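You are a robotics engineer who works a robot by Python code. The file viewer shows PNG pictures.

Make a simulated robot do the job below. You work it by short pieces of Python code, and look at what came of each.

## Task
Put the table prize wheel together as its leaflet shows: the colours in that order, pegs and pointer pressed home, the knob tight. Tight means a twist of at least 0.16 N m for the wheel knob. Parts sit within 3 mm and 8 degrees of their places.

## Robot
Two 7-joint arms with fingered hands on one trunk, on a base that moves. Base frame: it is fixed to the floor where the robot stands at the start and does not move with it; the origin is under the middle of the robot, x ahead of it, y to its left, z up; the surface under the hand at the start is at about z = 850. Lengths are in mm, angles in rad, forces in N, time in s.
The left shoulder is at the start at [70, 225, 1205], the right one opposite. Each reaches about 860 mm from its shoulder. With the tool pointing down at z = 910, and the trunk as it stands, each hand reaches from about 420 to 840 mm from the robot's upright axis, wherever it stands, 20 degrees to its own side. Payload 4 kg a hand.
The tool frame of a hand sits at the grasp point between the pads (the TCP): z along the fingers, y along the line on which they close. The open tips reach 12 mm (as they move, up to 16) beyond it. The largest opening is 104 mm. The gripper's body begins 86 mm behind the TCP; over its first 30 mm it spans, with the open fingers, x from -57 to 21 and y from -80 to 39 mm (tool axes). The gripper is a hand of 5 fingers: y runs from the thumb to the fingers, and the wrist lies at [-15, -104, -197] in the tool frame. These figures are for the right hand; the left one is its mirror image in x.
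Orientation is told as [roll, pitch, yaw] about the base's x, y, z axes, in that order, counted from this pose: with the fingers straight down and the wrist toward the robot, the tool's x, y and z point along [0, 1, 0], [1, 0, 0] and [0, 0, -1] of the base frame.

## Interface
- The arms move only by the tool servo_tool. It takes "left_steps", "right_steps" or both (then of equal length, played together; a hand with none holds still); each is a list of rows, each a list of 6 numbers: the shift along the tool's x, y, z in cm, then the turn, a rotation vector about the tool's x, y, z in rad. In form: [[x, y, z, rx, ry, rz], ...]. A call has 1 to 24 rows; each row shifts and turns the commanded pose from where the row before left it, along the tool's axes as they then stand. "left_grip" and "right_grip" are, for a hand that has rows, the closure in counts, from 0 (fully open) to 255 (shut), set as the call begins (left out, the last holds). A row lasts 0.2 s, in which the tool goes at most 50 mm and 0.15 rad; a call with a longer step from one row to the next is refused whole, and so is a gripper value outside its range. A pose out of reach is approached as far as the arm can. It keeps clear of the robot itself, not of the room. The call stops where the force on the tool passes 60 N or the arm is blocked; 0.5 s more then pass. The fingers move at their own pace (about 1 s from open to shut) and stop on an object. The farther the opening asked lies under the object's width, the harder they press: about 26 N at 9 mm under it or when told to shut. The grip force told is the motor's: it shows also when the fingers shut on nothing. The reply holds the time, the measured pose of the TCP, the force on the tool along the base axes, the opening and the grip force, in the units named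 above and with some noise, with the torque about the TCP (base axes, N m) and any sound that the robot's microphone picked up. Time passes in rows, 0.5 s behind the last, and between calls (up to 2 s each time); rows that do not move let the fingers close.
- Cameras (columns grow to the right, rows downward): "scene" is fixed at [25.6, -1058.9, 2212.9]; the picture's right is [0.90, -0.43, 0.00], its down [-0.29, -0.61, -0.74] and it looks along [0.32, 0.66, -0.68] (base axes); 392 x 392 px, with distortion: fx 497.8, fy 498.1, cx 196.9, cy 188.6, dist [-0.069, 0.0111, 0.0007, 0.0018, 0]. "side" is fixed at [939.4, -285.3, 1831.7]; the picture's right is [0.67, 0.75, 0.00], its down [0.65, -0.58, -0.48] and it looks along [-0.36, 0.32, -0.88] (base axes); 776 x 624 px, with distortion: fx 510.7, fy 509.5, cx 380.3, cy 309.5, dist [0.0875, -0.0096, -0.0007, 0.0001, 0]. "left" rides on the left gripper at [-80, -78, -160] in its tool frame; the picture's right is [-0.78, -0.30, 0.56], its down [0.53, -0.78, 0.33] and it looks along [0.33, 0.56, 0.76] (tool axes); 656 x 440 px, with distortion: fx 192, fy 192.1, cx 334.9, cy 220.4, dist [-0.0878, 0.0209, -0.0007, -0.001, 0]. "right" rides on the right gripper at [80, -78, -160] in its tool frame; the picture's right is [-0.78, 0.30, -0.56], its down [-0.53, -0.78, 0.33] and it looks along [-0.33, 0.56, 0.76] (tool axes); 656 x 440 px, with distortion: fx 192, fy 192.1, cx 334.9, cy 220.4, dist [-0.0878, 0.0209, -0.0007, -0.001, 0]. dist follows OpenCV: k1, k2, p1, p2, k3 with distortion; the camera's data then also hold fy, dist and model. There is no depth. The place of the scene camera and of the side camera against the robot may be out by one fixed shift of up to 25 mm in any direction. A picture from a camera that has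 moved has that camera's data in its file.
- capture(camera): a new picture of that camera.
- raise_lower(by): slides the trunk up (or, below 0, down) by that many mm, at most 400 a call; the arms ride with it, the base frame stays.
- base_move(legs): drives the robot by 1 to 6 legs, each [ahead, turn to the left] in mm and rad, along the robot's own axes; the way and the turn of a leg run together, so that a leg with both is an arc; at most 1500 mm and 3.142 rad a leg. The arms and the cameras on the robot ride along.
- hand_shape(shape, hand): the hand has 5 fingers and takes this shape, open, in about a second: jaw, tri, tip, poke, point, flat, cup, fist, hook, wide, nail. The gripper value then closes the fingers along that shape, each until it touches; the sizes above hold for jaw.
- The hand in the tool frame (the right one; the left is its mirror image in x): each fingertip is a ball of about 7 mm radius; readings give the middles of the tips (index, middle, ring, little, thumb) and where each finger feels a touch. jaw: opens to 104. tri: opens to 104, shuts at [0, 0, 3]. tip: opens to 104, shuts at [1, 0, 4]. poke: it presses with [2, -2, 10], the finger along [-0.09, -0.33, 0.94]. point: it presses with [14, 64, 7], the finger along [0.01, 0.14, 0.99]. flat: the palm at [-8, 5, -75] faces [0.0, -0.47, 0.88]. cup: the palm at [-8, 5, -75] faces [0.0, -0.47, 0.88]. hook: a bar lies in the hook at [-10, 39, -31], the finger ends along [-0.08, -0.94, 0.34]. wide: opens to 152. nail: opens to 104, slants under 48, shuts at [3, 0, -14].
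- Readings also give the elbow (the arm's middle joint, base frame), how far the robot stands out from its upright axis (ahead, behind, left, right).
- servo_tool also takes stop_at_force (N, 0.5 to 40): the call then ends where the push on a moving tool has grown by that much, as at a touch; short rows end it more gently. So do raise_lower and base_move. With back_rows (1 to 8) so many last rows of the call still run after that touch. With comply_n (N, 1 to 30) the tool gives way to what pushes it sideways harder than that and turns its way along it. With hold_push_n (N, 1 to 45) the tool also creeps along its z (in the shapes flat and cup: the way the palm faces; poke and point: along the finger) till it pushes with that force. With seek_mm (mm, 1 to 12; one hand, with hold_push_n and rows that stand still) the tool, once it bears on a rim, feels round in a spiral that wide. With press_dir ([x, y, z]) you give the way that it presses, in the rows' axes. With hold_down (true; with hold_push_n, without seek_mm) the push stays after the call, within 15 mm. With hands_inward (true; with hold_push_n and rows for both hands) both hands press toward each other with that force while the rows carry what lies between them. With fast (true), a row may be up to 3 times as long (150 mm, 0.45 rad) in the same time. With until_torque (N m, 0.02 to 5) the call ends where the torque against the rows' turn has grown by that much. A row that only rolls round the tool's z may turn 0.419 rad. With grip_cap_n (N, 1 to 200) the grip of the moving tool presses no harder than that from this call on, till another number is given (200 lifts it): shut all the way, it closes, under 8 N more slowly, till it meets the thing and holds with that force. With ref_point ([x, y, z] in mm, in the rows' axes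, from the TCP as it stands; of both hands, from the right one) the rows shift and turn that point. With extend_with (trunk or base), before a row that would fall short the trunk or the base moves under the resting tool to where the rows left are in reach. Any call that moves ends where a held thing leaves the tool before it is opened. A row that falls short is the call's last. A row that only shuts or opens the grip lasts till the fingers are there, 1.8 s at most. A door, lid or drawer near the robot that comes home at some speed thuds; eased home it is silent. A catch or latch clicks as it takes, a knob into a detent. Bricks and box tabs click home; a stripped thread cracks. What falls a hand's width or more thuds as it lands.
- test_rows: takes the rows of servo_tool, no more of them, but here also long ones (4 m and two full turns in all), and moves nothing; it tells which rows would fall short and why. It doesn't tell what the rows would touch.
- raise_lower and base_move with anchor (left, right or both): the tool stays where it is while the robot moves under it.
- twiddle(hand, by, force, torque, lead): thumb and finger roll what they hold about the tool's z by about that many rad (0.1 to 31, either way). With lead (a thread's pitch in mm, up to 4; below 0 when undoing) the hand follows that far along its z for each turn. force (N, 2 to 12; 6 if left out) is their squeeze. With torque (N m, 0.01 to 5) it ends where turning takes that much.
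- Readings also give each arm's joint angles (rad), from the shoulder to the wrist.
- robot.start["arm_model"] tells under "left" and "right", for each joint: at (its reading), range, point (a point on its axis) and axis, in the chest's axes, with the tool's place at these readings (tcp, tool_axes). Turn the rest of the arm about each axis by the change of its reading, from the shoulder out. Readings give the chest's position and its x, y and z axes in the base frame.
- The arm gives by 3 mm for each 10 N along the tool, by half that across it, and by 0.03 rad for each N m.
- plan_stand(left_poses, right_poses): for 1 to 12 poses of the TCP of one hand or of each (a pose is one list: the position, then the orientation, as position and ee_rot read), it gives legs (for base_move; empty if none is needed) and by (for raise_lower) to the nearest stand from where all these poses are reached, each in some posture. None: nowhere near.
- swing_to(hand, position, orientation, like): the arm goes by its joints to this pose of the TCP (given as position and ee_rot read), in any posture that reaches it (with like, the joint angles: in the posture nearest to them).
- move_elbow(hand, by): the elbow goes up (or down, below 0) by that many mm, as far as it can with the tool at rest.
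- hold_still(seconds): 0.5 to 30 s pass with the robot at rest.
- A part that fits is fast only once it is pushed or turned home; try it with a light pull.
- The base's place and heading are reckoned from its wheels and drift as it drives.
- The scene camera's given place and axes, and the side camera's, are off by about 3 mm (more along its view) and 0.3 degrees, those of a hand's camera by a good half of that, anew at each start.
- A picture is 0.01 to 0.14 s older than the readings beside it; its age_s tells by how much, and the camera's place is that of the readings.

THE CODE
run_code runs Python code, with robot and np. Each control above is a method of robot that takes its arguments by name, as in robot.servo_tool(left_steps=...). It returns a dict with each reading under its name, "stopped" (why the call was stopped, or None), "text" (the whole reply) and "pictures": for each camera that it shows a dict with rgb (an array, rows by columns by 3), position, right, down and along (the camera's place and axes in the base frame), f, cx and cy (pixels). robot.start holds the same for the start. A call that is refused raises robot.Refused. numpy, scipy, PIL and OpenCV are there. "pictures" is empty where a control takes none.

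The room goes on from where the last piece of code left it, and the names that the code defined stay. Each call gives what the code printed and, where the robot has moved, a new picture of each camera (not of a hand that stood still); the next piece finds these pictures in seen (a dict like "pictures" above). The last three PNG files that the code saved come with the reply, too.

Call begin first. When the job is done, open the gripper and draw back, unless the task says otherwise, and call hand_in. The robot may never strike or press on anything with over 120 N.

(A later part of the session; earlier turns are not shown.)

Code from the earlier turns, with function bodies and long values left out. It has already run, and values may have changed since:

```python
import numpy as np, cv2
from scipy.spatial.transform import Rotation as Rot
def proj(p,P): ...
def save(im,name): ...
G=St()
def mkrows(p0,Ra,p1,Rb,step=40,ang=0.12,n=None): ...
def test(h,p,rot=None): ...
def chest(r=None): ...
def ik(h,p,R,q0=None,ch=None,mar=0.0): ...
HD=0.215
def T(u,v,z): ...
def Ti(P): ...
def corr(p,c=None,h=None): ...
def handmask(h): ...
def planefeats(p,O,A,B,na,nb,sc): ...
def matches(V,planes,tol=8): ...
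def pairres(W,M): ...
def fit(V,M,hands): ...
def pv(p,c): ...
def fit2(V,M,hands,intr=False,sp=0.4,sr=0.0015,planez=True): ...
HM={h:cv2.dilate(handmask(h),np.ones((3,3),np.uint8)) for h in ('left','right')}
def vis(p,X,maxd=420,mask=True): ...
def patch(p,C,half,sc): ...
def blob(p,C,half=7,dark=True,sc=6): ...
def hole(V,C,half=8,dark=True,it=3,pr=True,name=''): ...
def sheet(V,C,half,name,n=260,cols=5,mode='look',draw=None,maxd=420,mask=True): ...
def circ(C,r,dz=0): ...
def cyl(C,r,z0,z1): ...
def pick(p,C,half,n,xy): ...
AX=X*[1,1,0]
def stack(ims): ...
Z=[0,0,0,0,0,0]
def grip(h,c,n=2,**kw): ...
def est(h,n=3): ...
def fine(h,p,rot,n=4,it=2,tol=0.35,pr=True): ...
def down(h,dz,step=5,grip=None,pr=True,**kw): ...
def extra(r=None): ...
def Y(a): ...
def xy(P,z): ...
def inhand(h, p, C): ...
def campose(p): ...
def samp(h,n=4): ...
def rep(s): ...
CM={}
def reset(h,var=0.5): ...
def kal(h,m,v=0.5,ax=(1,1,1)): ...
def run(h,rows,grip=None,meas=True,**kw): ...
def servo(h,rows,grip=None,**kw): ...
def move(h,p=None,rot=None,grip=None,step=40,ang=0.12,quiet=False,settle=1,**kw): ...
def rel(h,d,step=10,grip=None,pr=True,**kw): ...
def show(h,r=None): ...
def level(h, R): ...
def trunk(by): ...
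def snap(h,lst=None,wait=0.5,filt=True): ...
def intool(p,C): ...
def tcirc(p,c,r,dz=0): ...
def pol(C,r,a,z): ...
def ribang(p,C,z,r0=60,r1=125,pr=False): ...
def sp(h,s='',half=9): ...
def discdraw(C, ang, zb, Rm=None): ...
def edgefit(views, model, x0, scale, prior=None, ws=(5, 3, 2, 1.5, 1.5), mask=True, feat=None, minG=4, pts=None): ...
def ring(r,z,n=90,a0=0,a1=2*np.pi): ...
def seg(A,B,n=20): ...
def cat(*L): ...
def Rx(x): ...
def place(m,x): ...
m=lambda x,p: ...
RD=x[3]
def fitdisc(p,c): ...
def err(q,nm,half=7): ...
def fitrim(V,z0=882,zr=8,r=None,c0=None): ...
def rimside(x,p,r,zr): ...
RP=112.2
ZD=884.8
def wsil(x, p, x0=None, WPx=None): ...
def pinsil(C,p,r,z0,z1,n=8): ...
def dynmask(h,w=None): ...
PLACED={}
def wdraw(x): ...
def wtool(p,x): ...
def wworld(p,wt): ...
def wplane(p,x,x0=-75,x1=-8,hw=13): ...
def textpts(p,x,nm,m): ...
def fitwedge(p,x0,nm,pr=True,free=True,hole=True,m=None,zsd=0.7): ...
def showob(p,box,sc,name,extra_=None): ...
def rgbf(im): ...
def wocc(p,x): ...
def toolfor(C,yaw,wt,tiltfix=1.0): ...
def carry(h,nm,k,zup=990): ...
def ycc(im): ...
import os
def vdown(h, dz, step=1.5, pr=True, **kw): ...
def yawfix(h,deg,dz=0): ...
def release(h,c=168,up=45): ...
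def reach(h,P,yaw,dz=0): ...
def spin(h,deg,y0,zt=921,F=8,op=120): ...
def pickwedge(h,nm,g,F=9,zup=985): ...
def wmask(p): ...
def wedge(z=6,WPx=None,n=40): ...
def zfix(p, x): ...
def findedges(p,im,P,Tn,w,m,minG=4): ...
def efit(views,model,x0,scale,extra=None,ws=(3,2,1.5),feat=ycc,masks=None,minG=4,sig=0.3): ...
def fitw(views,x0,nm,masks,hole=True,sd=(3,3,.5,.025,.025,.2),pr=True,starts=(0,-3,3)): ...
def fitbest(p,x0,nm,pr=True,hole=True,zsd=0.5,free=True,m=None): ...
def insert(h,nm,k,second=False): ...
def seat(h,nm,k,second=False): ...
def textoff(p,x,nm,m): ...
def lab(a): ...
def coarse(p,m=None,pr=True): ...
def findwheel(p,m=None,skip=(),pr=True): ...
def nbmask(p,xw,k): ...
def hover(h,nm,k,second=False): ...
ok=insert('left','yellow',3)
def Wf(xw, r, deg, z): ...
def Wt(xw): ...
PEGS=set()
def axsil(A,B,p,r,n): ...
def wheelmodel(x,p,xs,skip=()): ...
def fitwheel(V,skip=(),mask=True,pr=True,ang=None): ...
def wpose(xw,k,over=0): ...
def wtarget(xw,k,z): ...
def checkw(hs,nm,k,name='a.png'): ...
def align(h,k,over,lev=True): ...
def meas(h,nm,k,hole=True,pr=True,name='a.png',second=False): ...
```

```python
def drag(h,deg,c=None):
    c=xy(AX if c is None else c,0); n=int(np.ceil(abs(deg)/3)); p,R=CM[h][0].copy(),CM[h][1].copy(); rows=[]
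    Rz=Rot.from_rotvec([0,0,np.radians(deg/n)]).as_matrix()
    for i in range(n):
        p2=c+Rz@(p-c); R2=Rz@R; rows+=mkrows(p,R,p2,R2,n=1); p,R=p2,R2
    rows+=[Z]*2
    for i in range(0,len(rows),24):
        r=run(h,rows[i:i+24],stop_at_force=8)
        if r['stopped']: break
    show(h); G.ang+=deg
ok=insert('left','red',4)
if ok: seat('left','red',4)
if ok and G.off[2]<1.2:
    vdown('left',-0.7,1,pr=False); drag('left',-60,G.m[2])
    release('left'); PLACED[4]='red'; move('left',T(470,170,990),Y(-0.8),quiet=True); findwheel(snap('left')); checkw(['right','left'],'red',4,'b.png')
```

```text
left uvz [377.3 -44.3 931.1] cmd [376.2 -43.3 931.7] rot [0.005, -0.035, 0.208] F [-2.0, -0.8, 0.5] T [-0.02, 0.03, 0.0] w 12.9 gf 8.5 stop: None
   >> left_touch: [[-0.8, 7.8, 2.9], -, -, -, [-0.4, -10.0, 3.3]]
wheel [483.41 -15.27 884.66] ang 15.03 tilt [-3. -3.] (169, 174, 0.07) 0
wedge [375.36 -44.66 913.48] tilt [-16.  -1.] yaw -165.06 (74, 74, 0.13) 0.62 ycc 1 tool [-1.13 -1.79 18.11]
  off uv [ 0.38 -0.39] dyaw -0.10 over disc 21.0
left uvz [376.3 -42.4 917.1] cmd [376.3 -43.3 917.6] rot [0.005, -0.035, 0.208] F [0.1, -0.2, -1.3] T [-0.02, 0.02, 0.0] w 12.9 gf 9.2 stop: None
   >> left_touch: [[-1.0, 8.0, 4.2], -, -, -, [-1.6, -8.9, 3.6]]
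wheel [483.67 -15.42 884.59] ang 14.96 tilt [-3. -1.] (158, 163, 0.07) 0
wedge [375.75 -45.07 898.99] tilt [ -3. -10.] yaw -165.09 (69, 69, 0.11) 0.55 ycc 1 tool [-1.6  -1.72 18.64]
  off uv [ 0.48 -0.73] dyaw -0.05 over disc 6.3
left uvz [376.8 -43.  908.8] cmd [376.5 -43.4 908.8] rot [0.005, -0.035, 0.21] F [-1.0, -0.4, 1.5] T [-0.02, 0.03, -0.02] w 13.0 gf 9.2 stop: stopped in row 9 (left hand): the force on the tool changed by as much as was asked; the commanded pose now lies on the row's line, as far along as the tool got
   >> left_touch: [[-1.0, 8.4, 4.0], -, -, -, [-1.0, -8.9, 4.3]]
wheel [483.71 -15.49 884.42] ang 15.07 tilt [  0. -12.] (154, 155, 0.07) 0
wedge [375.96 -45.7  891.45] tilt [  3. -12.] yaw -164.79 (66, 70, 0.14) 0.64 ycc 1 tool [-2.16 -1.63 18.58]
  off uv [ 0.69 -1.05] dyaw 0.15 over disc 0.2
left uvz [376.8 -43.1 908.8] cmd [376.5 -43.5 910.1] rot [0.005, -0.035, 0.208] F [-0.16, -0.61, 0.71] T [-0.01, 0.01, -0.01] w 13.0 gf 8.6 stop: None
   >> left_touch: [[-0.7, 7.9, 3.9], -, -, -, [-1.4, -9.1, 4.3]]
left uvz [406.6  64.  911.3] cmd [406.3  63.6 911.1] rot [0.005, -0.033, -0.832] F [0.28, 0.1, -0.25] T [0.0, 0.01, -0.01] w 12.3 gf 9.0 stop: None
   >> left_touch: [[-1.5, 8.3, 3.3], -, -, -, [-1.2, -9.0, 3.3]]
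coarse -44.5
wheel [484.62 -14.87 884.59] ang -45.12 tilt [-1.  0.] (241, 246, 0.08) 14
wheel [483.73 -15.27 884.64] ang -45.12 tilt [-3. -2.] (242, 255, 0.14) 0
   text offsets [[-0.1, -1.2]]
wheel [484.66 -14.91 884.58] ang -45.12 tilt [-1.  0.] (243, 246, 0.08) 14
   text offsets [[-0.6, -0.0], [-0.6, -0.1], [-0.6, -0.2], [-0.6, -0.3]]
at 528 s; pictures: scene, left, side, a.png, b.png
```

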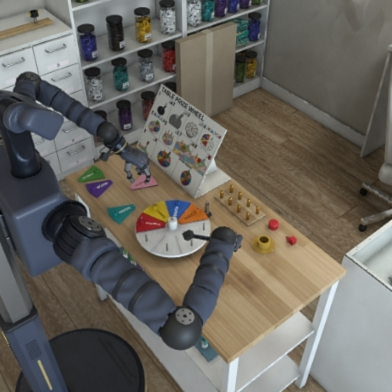

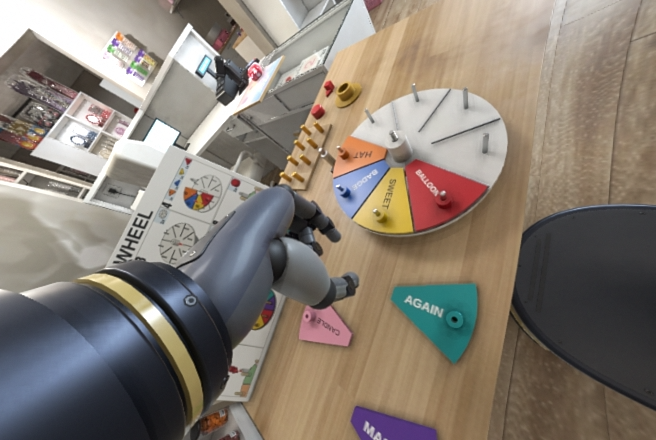

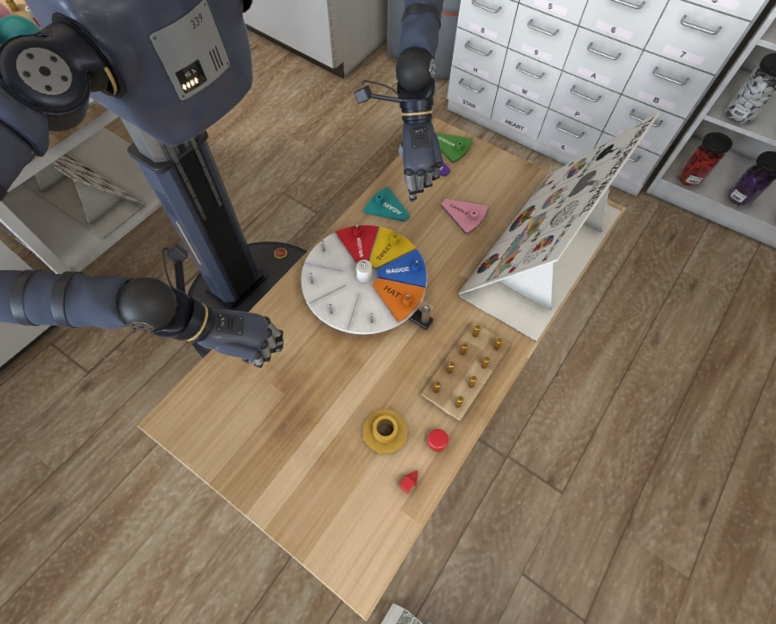

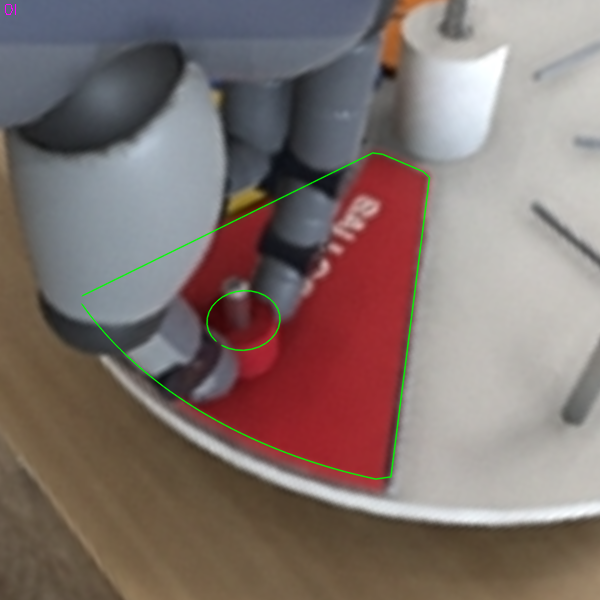

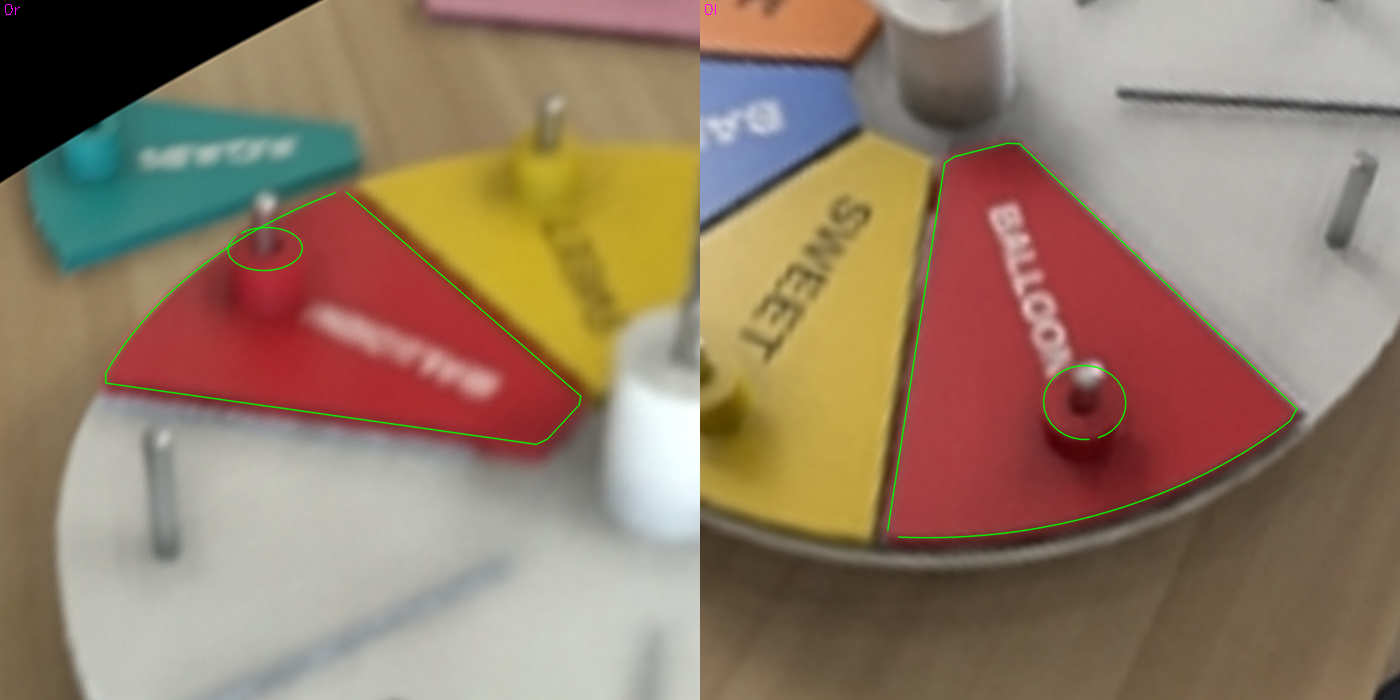

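```python
G.hz=18.6
pickwedge('left','purple',0.0); os.replace('a.png','c.png')
carry('left','purple',5); meas('left','purple',5); hover('left','purple',5)
assert G.off[0]<1.2 and abs(G.off[1])<4
ok=insert('left','purple',5)
if ok: seat('left','purple',5)
if ok and G.off[2]<1.2:
    vdown('left',-0.7,1,pr=False); drag('left',-45,G.m[2])
    release('left'); PLACED[5]='purple'; move('left',T(470,170,990),Y(-0.8),quiet=True); findwheel(snap('left')); checkw(['right','left'],'purple',5,'b.png')
```

```text
seen [ 0.87 -0.99  0.  ] tool [-1.38  1.16 16.93]
seen [ 0.9  -0.89  0.  ] tool [-0.58  0.31  6.12]
wedge [369.94 372.38 849.63] tilt [-0.  1.] yaw 180.34 (73, 73, 0.12) 0.49 ycc 1 tool [-0.12  0.36 19.09]
left uvz [368.8 372.9 869.1] cmd [369.6 372.5 868.7] rot [0.002, 0.0, 0.001] F [0.26, 0.09, -0.3] T [0.02, 0.0, 0.0] w 37.5 gf 0.1 stop: None
left uvz [368.8 373.  869.1] cmd [369.6 372.5 868.7] rot [0.002, 0.0, 0.001] F [0.25, 0.04, 0.05] T [-0.03, 0.03, 0.0] w 14.9 gf 9.0 stop: None
   >> left_touch: [[-1.0, 7.5, 2.2], -, -, -, [-0.2, -8.6, 2.5]]
wedge [368.44 372.2  850.02] tilt [ 6. 16.] yaw 178.87 (74, 74, 0.12) 0.44 ycc 2 tool [-0.3  -1.14 18.71]
wedge [367.81 372.43 862.35] tilt [-2. 43.] yaw -182.05 (76, 76, 0.13) 0.41 ycc 2 tool [-0.27 -1.62 18.42]
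wedge [367.93 372.09 862.64] tilt [ 3. 33.] yaw -181.14 (75, 75, 0.13) 0.42 ycc 2 tool [-0.6  -1.5  18.13]
left uvz [369.1 373.4 880.5] cmd [369.4 372.7 880.8] rot [0.002, 0.0, 0.001] F [-0.03, -0.11, -0.6] T [0.0, 0.01, -0.04] w 14.2 gf 8.9 stop: None
   >> left_touch: [[-0.6, 7.6, 3.3], -, -, -, [-0.6, -9.6, 2.6]]
left uvz [376.3 270.1 983.8] cmd [376.3 270.1 983.1] rot [-0.011, -0.001, 0.001] F [0.0, -0.2, -1.0] T [0.03, -0.04, -0.02] w 14.2 gf 8.5 stop: None
   >> left_touch: [[-0.8, 8.5, 3.0], -, -, -, [0.4, -8.8, 3.3]] | left hand out of reach, approached as far as the arm can: row 2 (row 2: joint 4 at its end (1 is at the shoulder); short by 11.0 mm and 0.0 rad)
wheel [484.04 -14.71 883.29] ang -45.04 tilt [-5.  7.] (142, 145, 0.08) 13
wedge [374.91 269.84 965.72] tilt [-8. 30.] yaw -181.17 (75, 75, 0.12) 0.31 ycc 2 tool [-0.44 -1.3  18.41]
  off uv [  2.76 284.33] dyaw -1.14 over disc 73.6
wheel [483.66 -15.03 884.82] ang -45.07 tilt [-4.  5.] (166, 170, 0.17) 14
wedge [376.81 234.98 960.26] tilt [-20.  66.] yaw -179.36 (75, 75, 0.13) 0.51 ycc 2 tool [-0.39 -1.72 18.58]
  off uv [  5.11 249.78] dyaw 0.71 over disc 66.8
wheel [483.92 -15.73 885.51] ang -44.85 tilt [-4.  1.] (160, 163, 0.07) 4
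wedge [370.66 -13.85 928.54] tilt [18. 16.] yaw -181.75 (65, 74, 0.12) 0.67 ycc 0 tool [-0.03 -2.02 18.39]
  off uv [-1.13  2.01] dyaw -1.90 over disc 34.8
wheel [483.12 -15.09 884.85] ang -44.82 tilt [-3.  1.] (159, 162, 0.07) 4
wedge [372.39 -15.74 929.41] tilt [-5.  0.] yaw -179.84 (75, 75, 0.12) 0.33 ycc 0 tool [-0.14 -2.1  18.33]
  off uv [ 1.39 -0.42] dyaw -0.01 over disc 36.3
Traceback (most recent call last):
  File "code68", line 5, in <module>
    assert G.off[0]<1.2 and abs(G.off[1])<4
           ^^^^^^^^^^^^^^^^^^^^^^^^^^^^^^^^
AssertionError
at 562 s; pictures: scene, left, side, c.png, a.png
```

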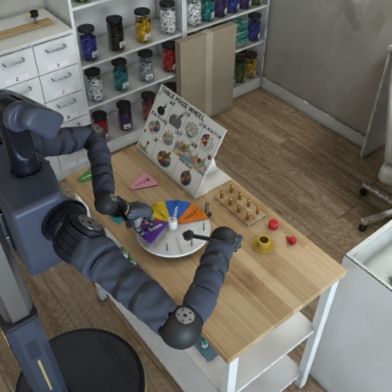

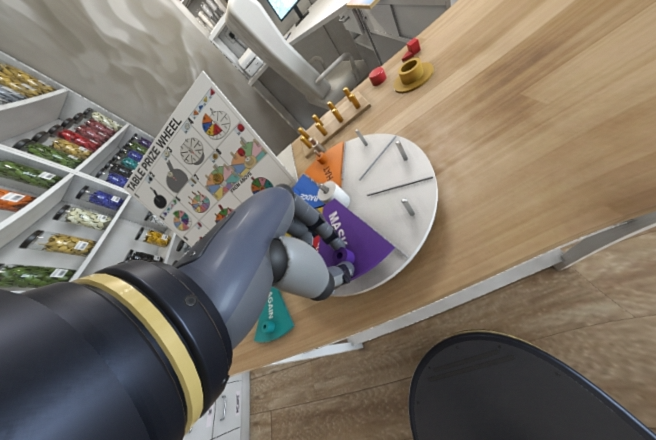

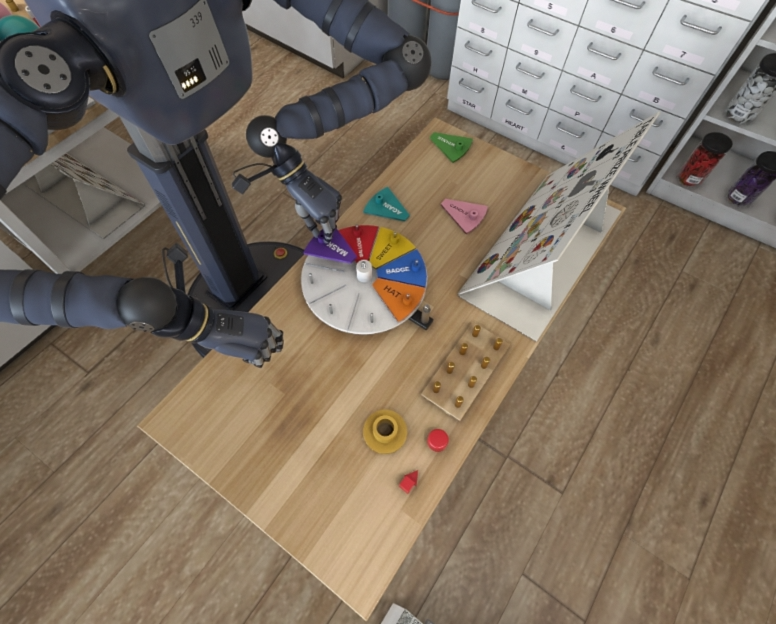

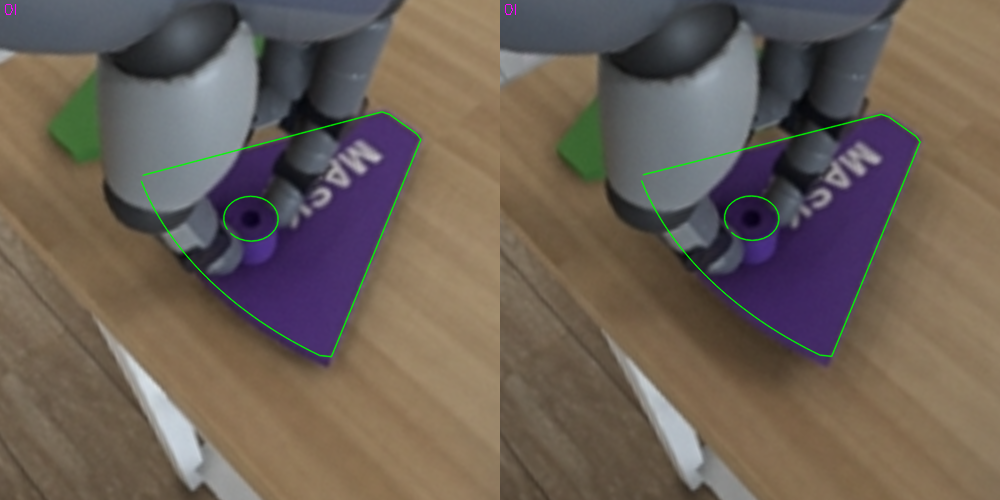

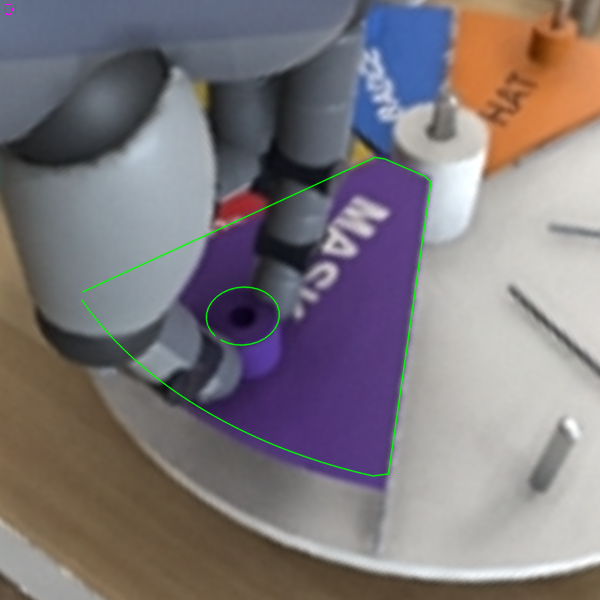

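```python
_run=run
def run(h,rows,grip=None,**kw):
    r=_run(h,rows,grip,**kw)
    if 'out of reach' in r['text']:
        reset(h); show(h); raise RuntimeError('fell short')
    return r
_align=align
def align(h,k,over,lev=True):
    assert G.off[0]<8, 'far off'
    _align(h,k,over)
def via(h,P,R,z,step=25,ang=0.09):
    # level travel at height z that keeps away from the shoulder
    move(h,xy(CM[h][0],z),None,step=20,quiet=True,settle=0)
    a=Ti(CM[h][0]);b=Ti(np.array(P)); sv=225 if h=='left' else -225
    if (a[1]-sv)*(b[1]-sv)<0:
        t=(sv-a[1])/(b[1]-a[1]); u=a[0]+t*(b[0]-a[0])
        if u<440:
            Ra=CM[h][1]; Rm=Ra@Rot.from_rotvec(t*Rot.from_matrix(Ra.T@R).as_rotvec()).as_matrix(); move(h,T(440,sv,z),Rm,step=step,ang=ang,quiet=True,settle=0)
    move(h,xy(P,z),R,step=step,ang=ang,quiet=True)
def carry(h,nm,k,zup=982):
    C,yaw=wtarget([*AX[:2],ZD,G.ang],k,ZD+8+55); P,R=toolfor(C,yaw,G.wt)
    if Ti(CM[h][0])[0]<420: move(h,xy(CM[h][0],925),None,step=15,quiet=True,settle=0); move(h,T(420,Ti(CM[h][0])[1],950),None,step=20,quiet=True,settle=0)
    via(h,P,R,zup); move(h,P,R,step=10)
def finish(h,nm,k,deg=0,view=(470,170,990,-0.8)):
    assert G.off[0]<1.2 and abs(G.off[1])<4
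    ok=insert(h,nm,k)
    if ok: seat(h,nm,k)
    if ok and G.off[2]<1.2:
        vdown(h,-0.7,1,pr=False)
        if deg: drag(h,deg,G.m[2])
        release(h); PLACED[k]=nm; vdown(h,-20,10,pr=False); move(h,T(*view[:3]),Y(view[3]),quiet=True); findwheel(snap(h)); checkw(['right','left'],nm,k,'b.png')
    else: print('NOT SEATED')
hover('left','purple',5); finish('left','purple',5,-45)
```

```text
wheel [483.83 -14.79 884.92] ang -44.79 tilt [-3.  2.] (163, 164, 0.08) 5
wedge [370.99 -15.56 930.22] tilt [-11.  -2.] yaw -179.68 (75, 75, 0.14) 0.53 ycc 0 tool [-0.45 -2.21 18.18]
  off uv [-0.77 -0.47] dyaw 0.11 over disc 36.9
wheel [483.83 -15.32 884.91] ang -44.92 tilt [-3.  3.] (162, 164, 0.07) 5
wedge [371.35 -15.47 929.36] tilt [ -7. -36.] yaw -178.96 (75, 75, 0.23) 1.11 ycc 1 tool [-1.08 -2.5  17.99]
  off uv [-0.44 -0.08] dyaw 0.96 over disc 36.0
wheel [484.09 -15.25 885.24] ang -44.95 tilt [-4. -2.] (158, 162, 0.08) 4
wedge [372.03 -15.8  929.47] tilt [ -9. -12.] yaw -179.62 (75, 75, 0.37) 1.05 ycc 0 tool [-1.34 -2.41 17.94]
  off uv [ 0.17 -0.63] dyaw 0.33 over disc 36.3
left uvz [373.  -13.9 930.3] cmd [373.5 -14.5 932. ] rot [0.005, -0.051, -0.001] F [-0.8, -0.1, -0.2] T [-0.03, 0.06, 0.02] w 14.1 gf 8.9 stop: None
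   >> left_touch: [[-1.3, 8.4, 3.5], -, -, -, [-0.4, -9.6, 2.8]]
wheel [485.08 -15.13 885.5 ] ang -45.12 tilt [-5. -2.] (158, 162, 0.08) 3
wedge [372.27 -16.29 914.13] tilt [-26.  -5.] yaw -179.71 (77, 77, 0.38) 1.33 ycc 2 tool [-1.91 -2.1  17.92]
  off uv [-0.58 -1.57] dyaw 0.41 over disc 20.7
left uvz [372.9 -15.1 916.5] cmd [373.4 -14.5 918.3] rot [0.005, -0.049, -0.001] F [-0.5, -0.2, 0.1] T [0.0, 0.04, 0.0] w 14.4 gf 9.5 stop: None
   >> left_touch: [[-0.3, 8.5, 3.3], -, -, -, [0.3, -9.3, 3.0]]
wheel [484.22 -15.09 884.38] ang -45.09 tilt [-5.  0.] (155, 156, 0.08) 3
wedge [372.07 -16.66 897.52] tilt [-17.  -9.] yaw -180.03 (70, 70, 0.14) 0.63 ycc 2 tool [-2.17 -2.22 18.79]
  off uv [ 0.03 -1.83] dyaw 0.07 over disc 5.0
left uvz [373.7 -14.9 910.8] cmd [373.4 -14.6 910. ] rot [0.005, -0.051, -0.001] F [0.2, -0.6, 0.9] T [0.01, -0.01, -0.03] w 14.5 gf 8.9 stop: None
   >> left_touch: [[-0.9, 8.2, 2.9], -, -, -, [-0.8, -9.2, 2.7]]
wheel [484.24 -15.35 884.67] ang -45.07 tilt [-2. -9.] (150, 152, 0.08) 3
wedge [372.   -16.89 891.69] tilt [-13. -17.] yaw -179.85 (59, 69, 0.25) 1.43 ycc 2 tool [-2.37 -2.3  18.49]
  off uv [ 0.02 -1.7 ] dyaw 0.21 over disc -0.1
left uvz [373.6 -14.7 910.7] cmd [373.4 -14.6 910.3] rot [0.005, -0.051, -0.001] F [0.33, 0.48, 0.49] T [0.01, 0.01, 0.01] w 14.5 gf 8.5 stop: None
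   >> left_touch: [[-1.1, 8.1, 2.7], -, -, -, [0.7, -9.0, 2.5]]
left uvz [406.1  65.6 912.2] cmd [406.3  64.2 911.4] rot [0.009, -0.043, -0.785] F [-0.05, -0.02, -0.14] T [-0.01, -0.01, -0.01] w 14.9 gf 9.1 stop: None
   >> left_touch: [[-1.1, 7.6, 3.7], -, -, -, [0.0, -9.0, 2.8]]
coarse -89.5
wheel [483.68 -14.51 884.89] ang -90.05 tilt [3. 3.] (232, 235, 0.08) 16
wheel [483.92 -15.71 885.13] ang -90.14 tilt [-4.  1.] (236, 244, 0.16) 4
   text offsets [[0.2, -0.3], [0.3, -0.5]]
wheel [483.62 -14.55 884.9 ] ang -90.03 tilt [3. 3.] (231, 235, 0.17) 16
   text offsets [[-0.1, 0.1], [-0.1, -0.0], [-0.2, -0.1], [-0.2, -0.2]]
at 585 s; pictures: scene, left, side, a.png, b.png
```

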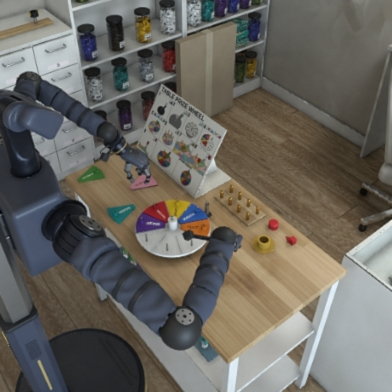

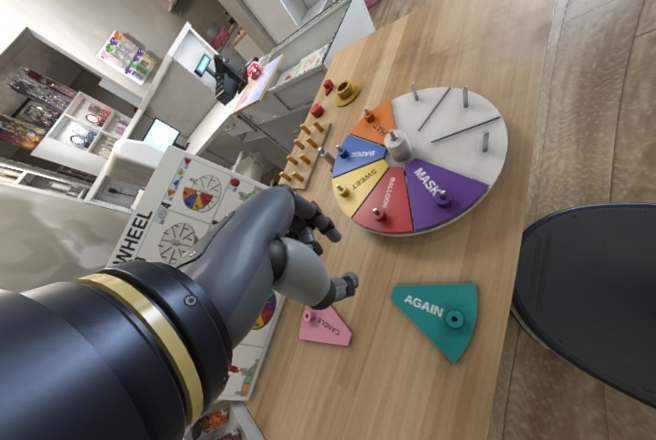

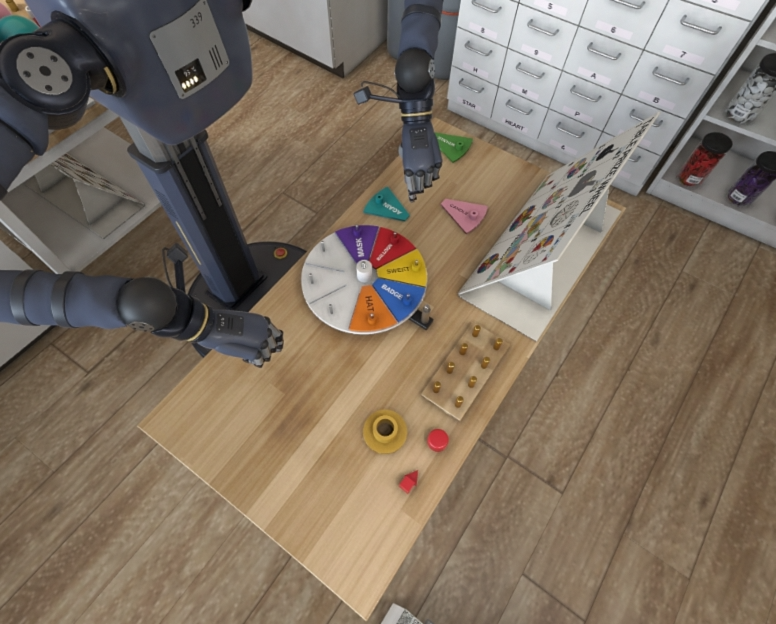

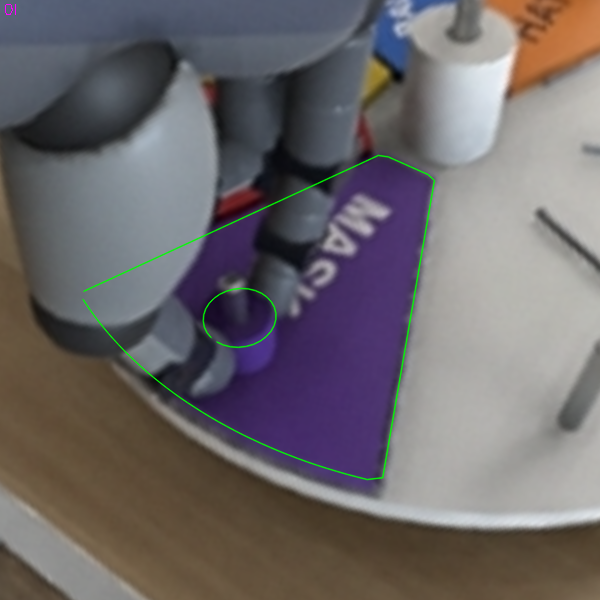

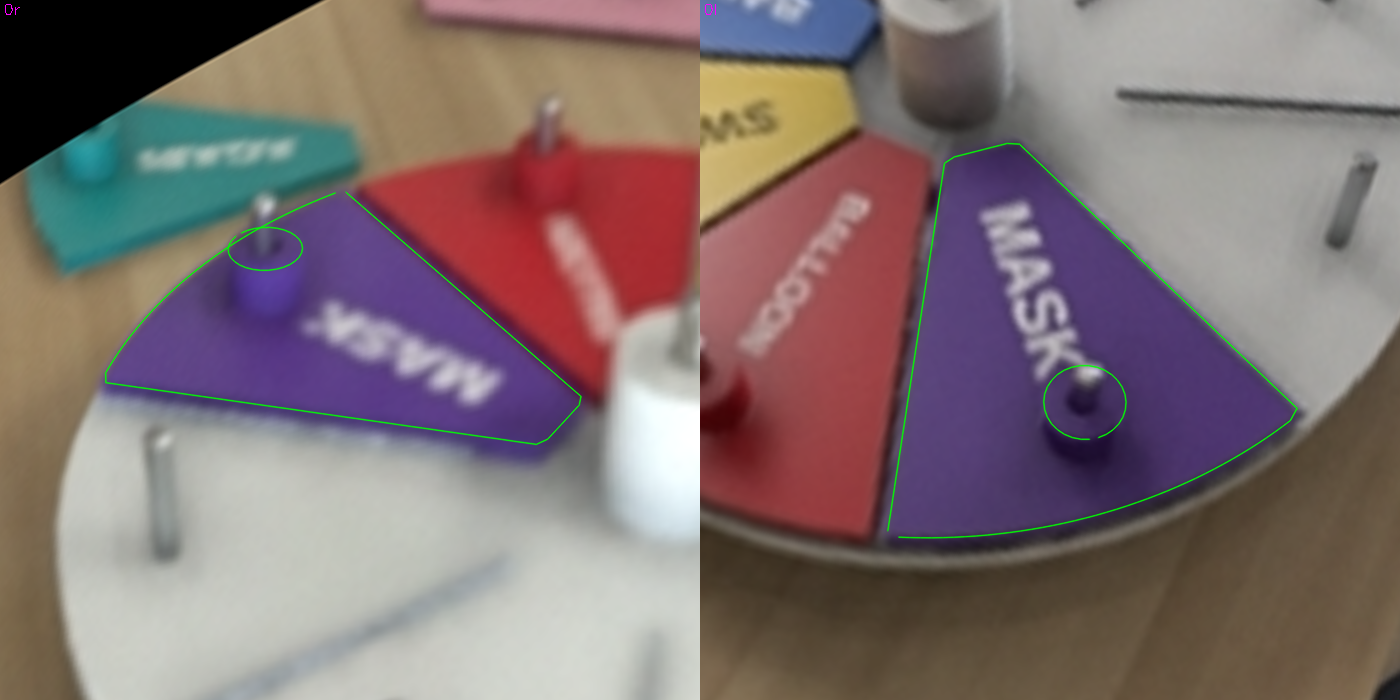

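```python
trunk(1335-G.r['chest position'][2])
move('left',T(450,215,985),Y(0),quiet=True); move('left',T(430,215,930),Y(0),quiet=True)
G.hz=18.6
pickwedge('left','teal',0.0,zup=930); os.replace('a.png','c.png')
carry('left','teal',6); meas('left','teal',6); hover('left','teal',6); finish('left','teal',6,30,view=(450,30,1000,-0.2))
```

```text
seen [ 0.6   0.18 -0.  ] tool [ 0.27  0.76 16.24]
seen [ 0.31  0.14 -0.  ] tool [0.3  0.22 5.42]
wedge [367.95 197.72 849.36] tilt [-0.  1.] yaw 178.79 (73, 74, 0.12) 0.41 ycc 1 tool [ 0.03  0.23 19.38]
left uvz [367.8 198.1 868.9] cmd [367.7 197.6 868.7] rot [0.002, 0.001, 0.003] F [0.17, 0.08, 0.06] T [0.01, 0.01, 0.02] w 37.0 gf 0.0 stop: None
left uvz [367.9 198.1 868.9] cmd [367.7 197.6 868.7] rot [0.002, 0.001, 0.003] F [-0.08, 0.3, -0.1] T [-0.01, 0.0, 0.01] w 9.8 gf 9.1 stop: None
   >> left_touch: [[0.3, 7.2, 3.7], -, -, -, [0.1, -8.6, 3.3]]
wedge [366.59 197.58 849.53] tilt [-2.  8.] yaw 178.54 (76, 76, 0.13) 0.30 ycc 2 tool [-0.1  -1.13 19.22]
wedge [365.99 197.35 861.91] tilt [-5. 33.] yaw -180.58 (76, 76, 0.12) 0.44 ycc 2 tool [-0.43 -1.68 18.9 ]
wedge [365.88 197.3  862.16] tilt [-2. 36.] yaw -180.55 (76, 76, 0.12) 0.32 ycc 2 tool [-0.47 -1.79 18.65]
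left uvz [367.2 198.3 880.5] cmd [367.7 197.7 880.8] rot [0.002, 0.001, 0.005] F [-0.09, -0.08, -0.33] T [0.01, 0.02, 0.03] w 10.1 gf 8.9 stop: None
   >> left_touch: [[-0.8, 8.3, 3.5], -, -, -, [-0.1, -9.3, 2.9]]
left uvz [372.6 -14.8 965.5] cmd [372.7 -14.8 966.3] rot [-0.001, -0.028, 0.013] F [-0.3, 0.0, -0.6] T [0.01, 0.02, -0.04] w 9.9 gf 8.8 stop: None
   >> left_touch: [[-1.2, 7.6, 4.0], -, -, -, [0.0, -8.2, 3.0]]
wheel [483.48 -14.27 884.59] ang -89.86 tilt [-2.  4.] (148, 151, 0.09) 7
wedge [371.4  -15.89 947.76] tilt [-2. 12.] yaw -179.95 (76, 76, 0.19) 0.55 ycc 2 tool [-0.72 -2.01 18.2 ]
  off uv [-0.05 -1.37] dyaw -0.10 over disc 54.7
wheel [483.22 -15.03 884.19] ang -89.80 tilt [-0.  6.] (146, 150, 0.08) 8
wedge [371.52 -13.72 929.99] tilt [16.  2.] yaw -180.15 (76, 76, 0.12) 0.31 ycc 0 tool [-0.32 -1.82 18.41]
  off uv [0.26 1.75] dyaw -0.34 over disc 37.2
wheel [483.19 -14.58 884.81] ang -89.82 tilt [-1.  3.] (146, 150, 0.08) 7
wedge [371.55 -15.37 929.11] tilt [ 8. -2.] yaw -179.53 (75, 75, 0.14) 0.69 ycc 0 tool [-0.44 -1.89 18.23]
  off uv [ 0.42 -0.45] dyaw 0.29 over disc 35.9
left uvz [374.5 -14.6 932.8] cmd [372.8 -14.7 932.5] rot [-0.012, -0.04, 0.022] F [-0.6, 0.3, -1.1] T [0.01, 0.0, -0.02] w 9.9 gf 8.3 stop: None
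   >> left_touch: [[-0.8, 7.4, 3.9], -, -, -, [0.0, -8.9, 3.6]]
wheel [483.23 -15.16 884.42] ang -89.90 tilt [-2.  4.] (149, 153, 0.07) 6
wedge [371.52 -15.49 914.19] tilt [-10.   7.] yaw -179.73 (75, 77, 0.12) 0.66 ycc 1 tool [-0.56 -2.17 18.32]
  off uv [ 0.35 -0.17] dyaw 0.17 over disc 21.2
left uvz [374.2 -15.2 917.9] cmd [373.  -14.7 918.3] rot [-0.012, -0.04, 0.022] F [-0.2, 0.0, -0.2] T [0.0, -0.01, 0.02] w 9.9 gf 8.8 stop: None
   >> left_touch: [[-1.3, 7.8, 4.4], -, -, -, [0.3, -9.9, 2.2]]
wheel [483.72 -14.46 885.12] ang -89.74 tilt [-1.  0.] (146, 149, 0.1) 6
wedge [371.74 -16.41 899.54] tilt [ 1. -3.] yaw -178.95 (69, 69, 0.13) 1.06 ycc 2 tool [-1.24 -2.26 18.7 ]
  off uv [ 0.21 -1.46] dyaw 0.79 over disc 6.4
  off uv [ 0.28 -1.72] dyaw -0.02 over disc 6.3
left uvz [372.8 -17.2 910.9] cmd [373.3 -15.  910.9] rot [-0.015, -0.043, 0.007] F [0.6, 0.2, 0.4] T [0.0, 0.02, 0.0] w 10.3 gf 8.8 stop: stopped in row 9 (left hand): the force on the tool changed by as much as was asked; the commanded pose now lies on the row's line, as far along as the tool got
   >> left_touch: [[-0.6, 7.2, 3.3], -, -, -, [0.4, -9.9, 4.0]]
wheel [483.77 -14.6  884.61] ang -89.39 tilt [ 0. -0.] (137, 139, 0.1) 6
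wedge [371.71 -17.31 893.13] tilt [ 5. -1.] yaw -179.07 (65, 69, 0.12) 0.66 ycc 2 tool [-1.76 -2.48 18.58]
  off uv [ 0.13 -1.5 ] dyaw 0.32 over disc 0.5
left uvz [372.7 -17.3 910.9] cmd [373.4 -15.3 911.8] rot [-0.015, -0.043, 0.007] F [-0.27, 0.51, 0.49] T [-0.01, 0.03, 0.01] w 10.3 gf 9.2 stop: None
   >> left_touch: [[-0.7, 6.9, 4.1], -, -, -, [-0.8, -9.9, 3.5]]
left uvz [387.5 -69.7 912.3] cmd [388.3 -70.2 912.3] rot [-0.018, -0.033, 0.533] F [-0.35, 0.08, 0.37] T [-0.03, 0.04, -0.02] w 10.3 gf 8.9 stop: None
   >> left_touch: [[-1.0, 6.4, 4.5], -, -, -, [-0.3, -9.6, 2.2]]
coarse -60.0
wheel [483.4  -15.74 885.02] ang -60.25 tilt [4. 4.] (151, 160, 0.16) 22
wheel [484.59 -15.62 883.85] ang -60.49 tilt [-0. -6.] (217, 236, 0.17) 4
   text offsets [[-0.8, -0.1], [-0.6, -0.1], [-0.6, -0.1], [-0.6, 0.0]]
wheel [483.45 -15.9  885.01] ang -60.31 tilt [3. 2.] (152, 160, 0.18) 22
   text offsets [[0.3, 0.4], [0.3, 0.4], [0.3, 0.2], [0.3, 0.2]]
at 633 s; pictures: scene, right, left, side, c.png, a.png, b.png
```

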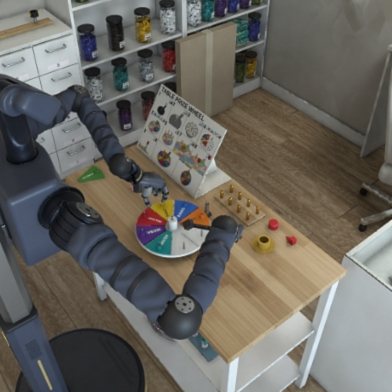

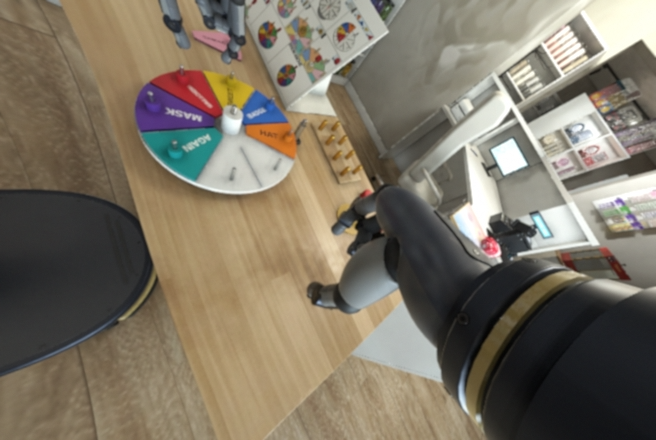

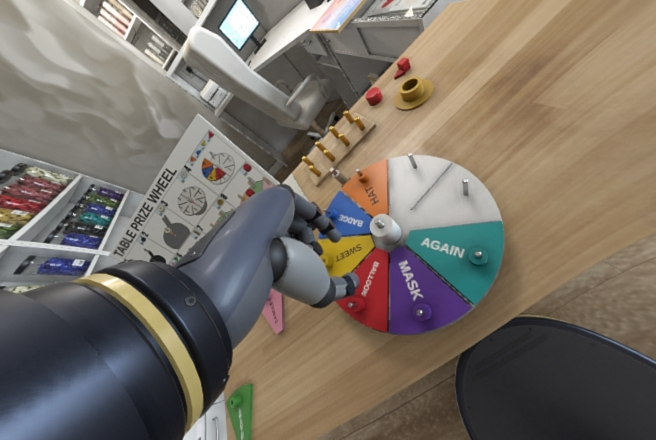

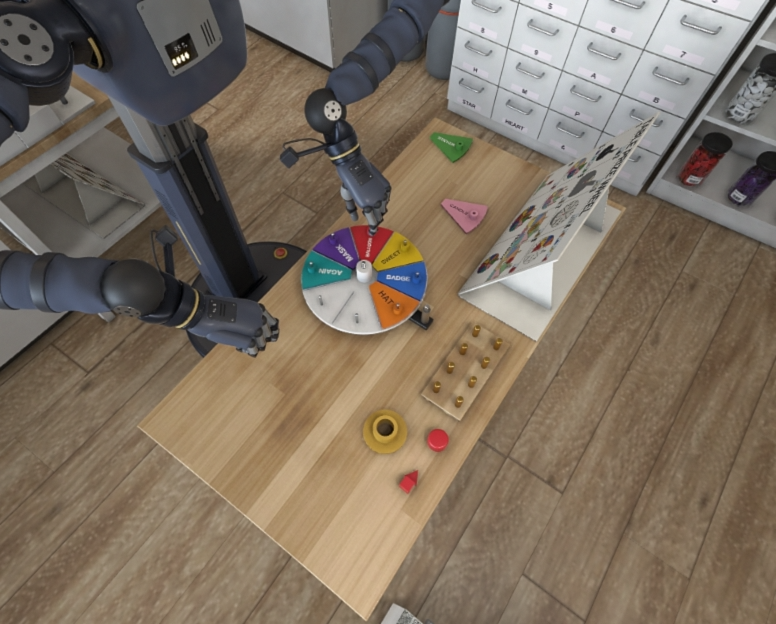

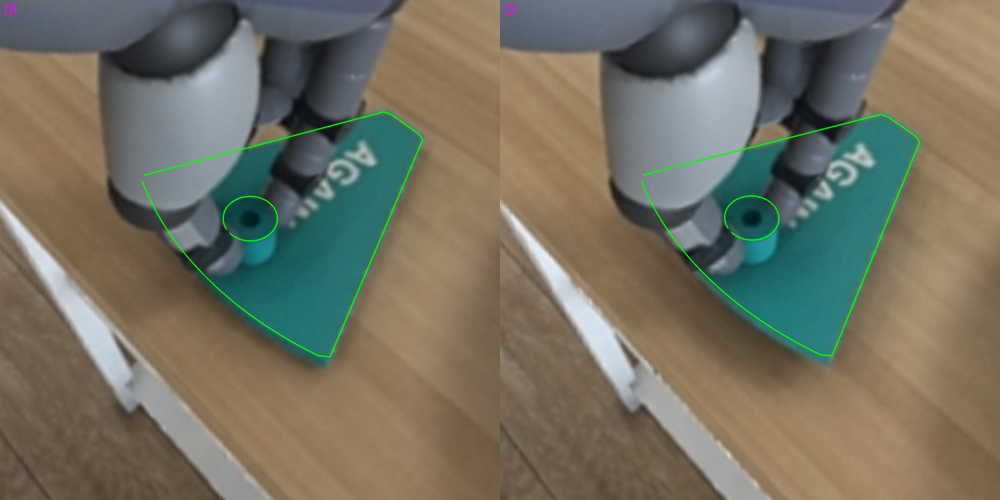

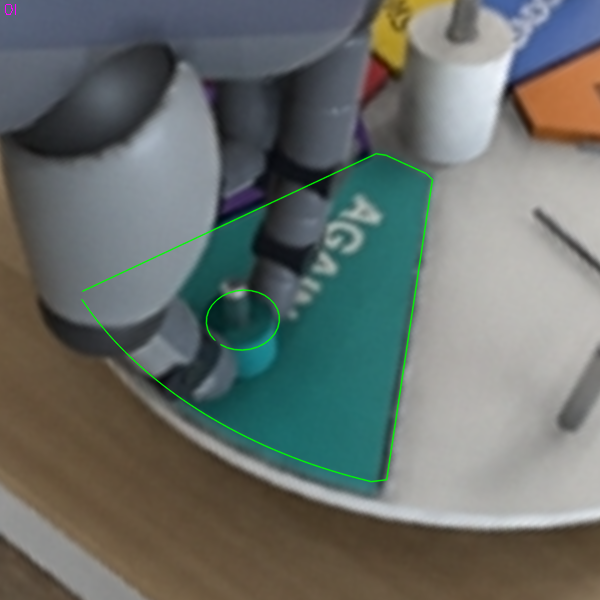

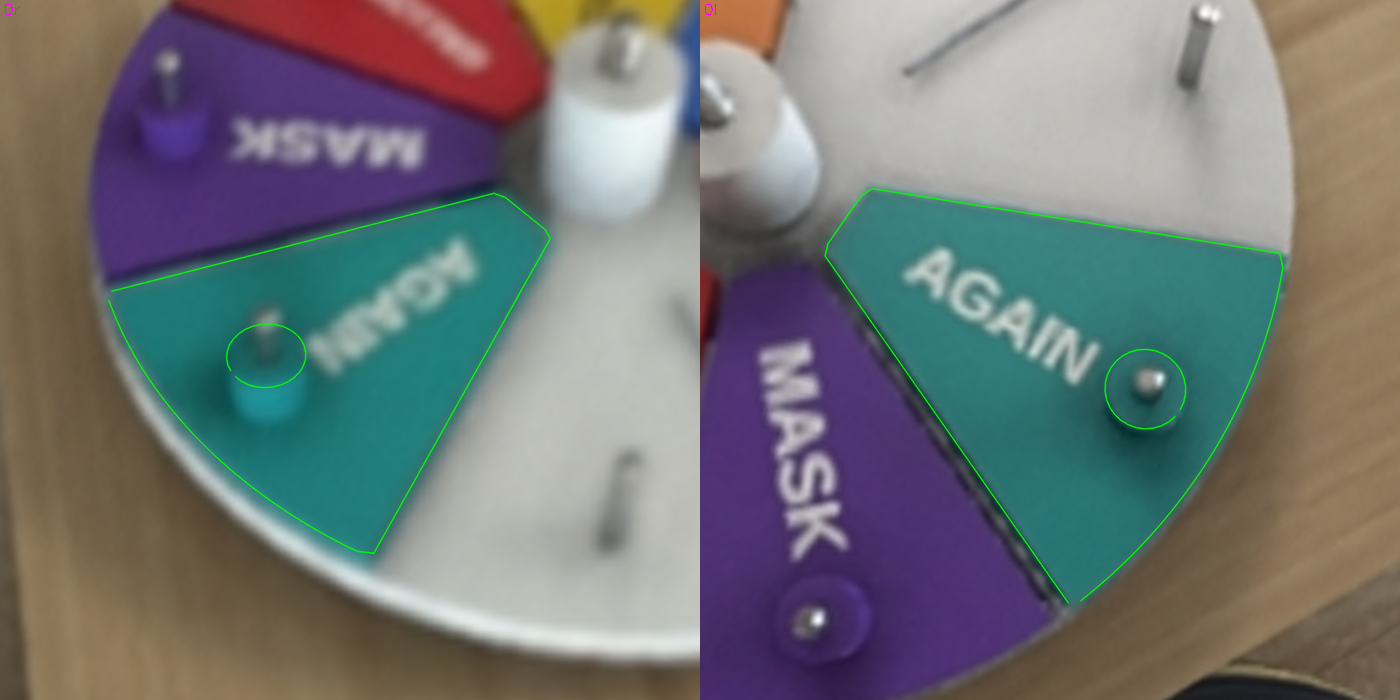

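```python
move('right',T(480,-390,1040),Y(0.7),quiet=True)
C,yaw=wtarget([*AX[:2],ZD,G.ang],7,950); print(Ti(C),yaw-2*np.pi,reach('left',C,yaw-2*np.pi,130),reach('left',C,yaw-2*np.pi,50))
trunk(-50)
G.hz=18.6
pickwedge('left','pink',0.0); os.replace('a.png','c.png')
C,yaw=wtarget([*AX[:2],ZD,G.ang],7,ZD+8+55); P,R=toolfor(C,yaw,G.wt)
move('left',xy(CM['left'][0],982),None,step=20,quiet=True); test('left',xy(P,982),R)
```

```text
[ 454.16 -123.68  950.  ] -1.8380292745857894  0.51  0.56
seen [-0.16  0.11  0.  ] tool [ 0.21 -0.32 16.97]
seen [-0.14 -0.06  0.  ] tool [-0.09  0.04  6.49]
wedge [576.91 288.16 850.44] tilt [-0.  1.] yaw 0.42 (88, 92, 0.12) 0.64 ycc 2 tool [-0.83 -0.63 18.24]
left uvz [578.5 289.7 869.2] cmd [577.5 288.9 868.7] rot [0.002, -0.004, 0.0] F [-0.06, -0.23, 0.03] T [0.0, -0.01, -0.01] w 33.1 gf 0.1 stop: None
left uvz [578.5 290.  869. ] cmd [577.5 288.9 868.7] rot [0.001, -0.008, 0.002] F [0.14, -0.12, 0.05] T [0.01, 0.01, 0.02] w 12.6 gf 8.9 stop: None
   >> left_touch: [[-0.5, 6.9, 4.1], -, -, -, [0.0, -9.9, 3.3]]
wedge [575.25 287.7  850.63] tilt [-1. 12.] yaw -0.96 (88, 94, 0.13) 0.66 ycc 3 tool [-1.24 -2.43 18.07]
wedge [575.54 286.85 862.54] tilt [-8. 16.] yaw 1.29 (90, 94, 0.12) 0.52 ycc 4 tool [-1.91 -2.18 18.15]
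wedge [575.32 287.36 862.55] tilt [-12.  34.] yaw -1.11 (86, 92, 0.12) 0.70 ycc 3 tool [-1.4  -2.39 18.14]
left uvz [577.5 288.8 880.4] cmd [577.6 288.7 880.7] rot [0.001, -0.008, 0.002] F [0.07, -0.21, -0.71] T [-0.02, 0.03, 0.02] w 11.1 gf 9.1 stop: None
   >> left_touch: [[-0.7, 7.0, 4.3], -, -, -, [0.0, -9.2, 2.5]]
every row is in reach
left fingertips at the last pose, as now bent (base frame): [[469.0, -38.0, 978.0], [479.0, -23.0, 1040.0], [495.0, -20.0, 1047.0], [507.0, -19.0, 1052.0], [470.0, -12.0, 978.0]]
at 653 s; pictures: scene, right, left, side, c.png
```

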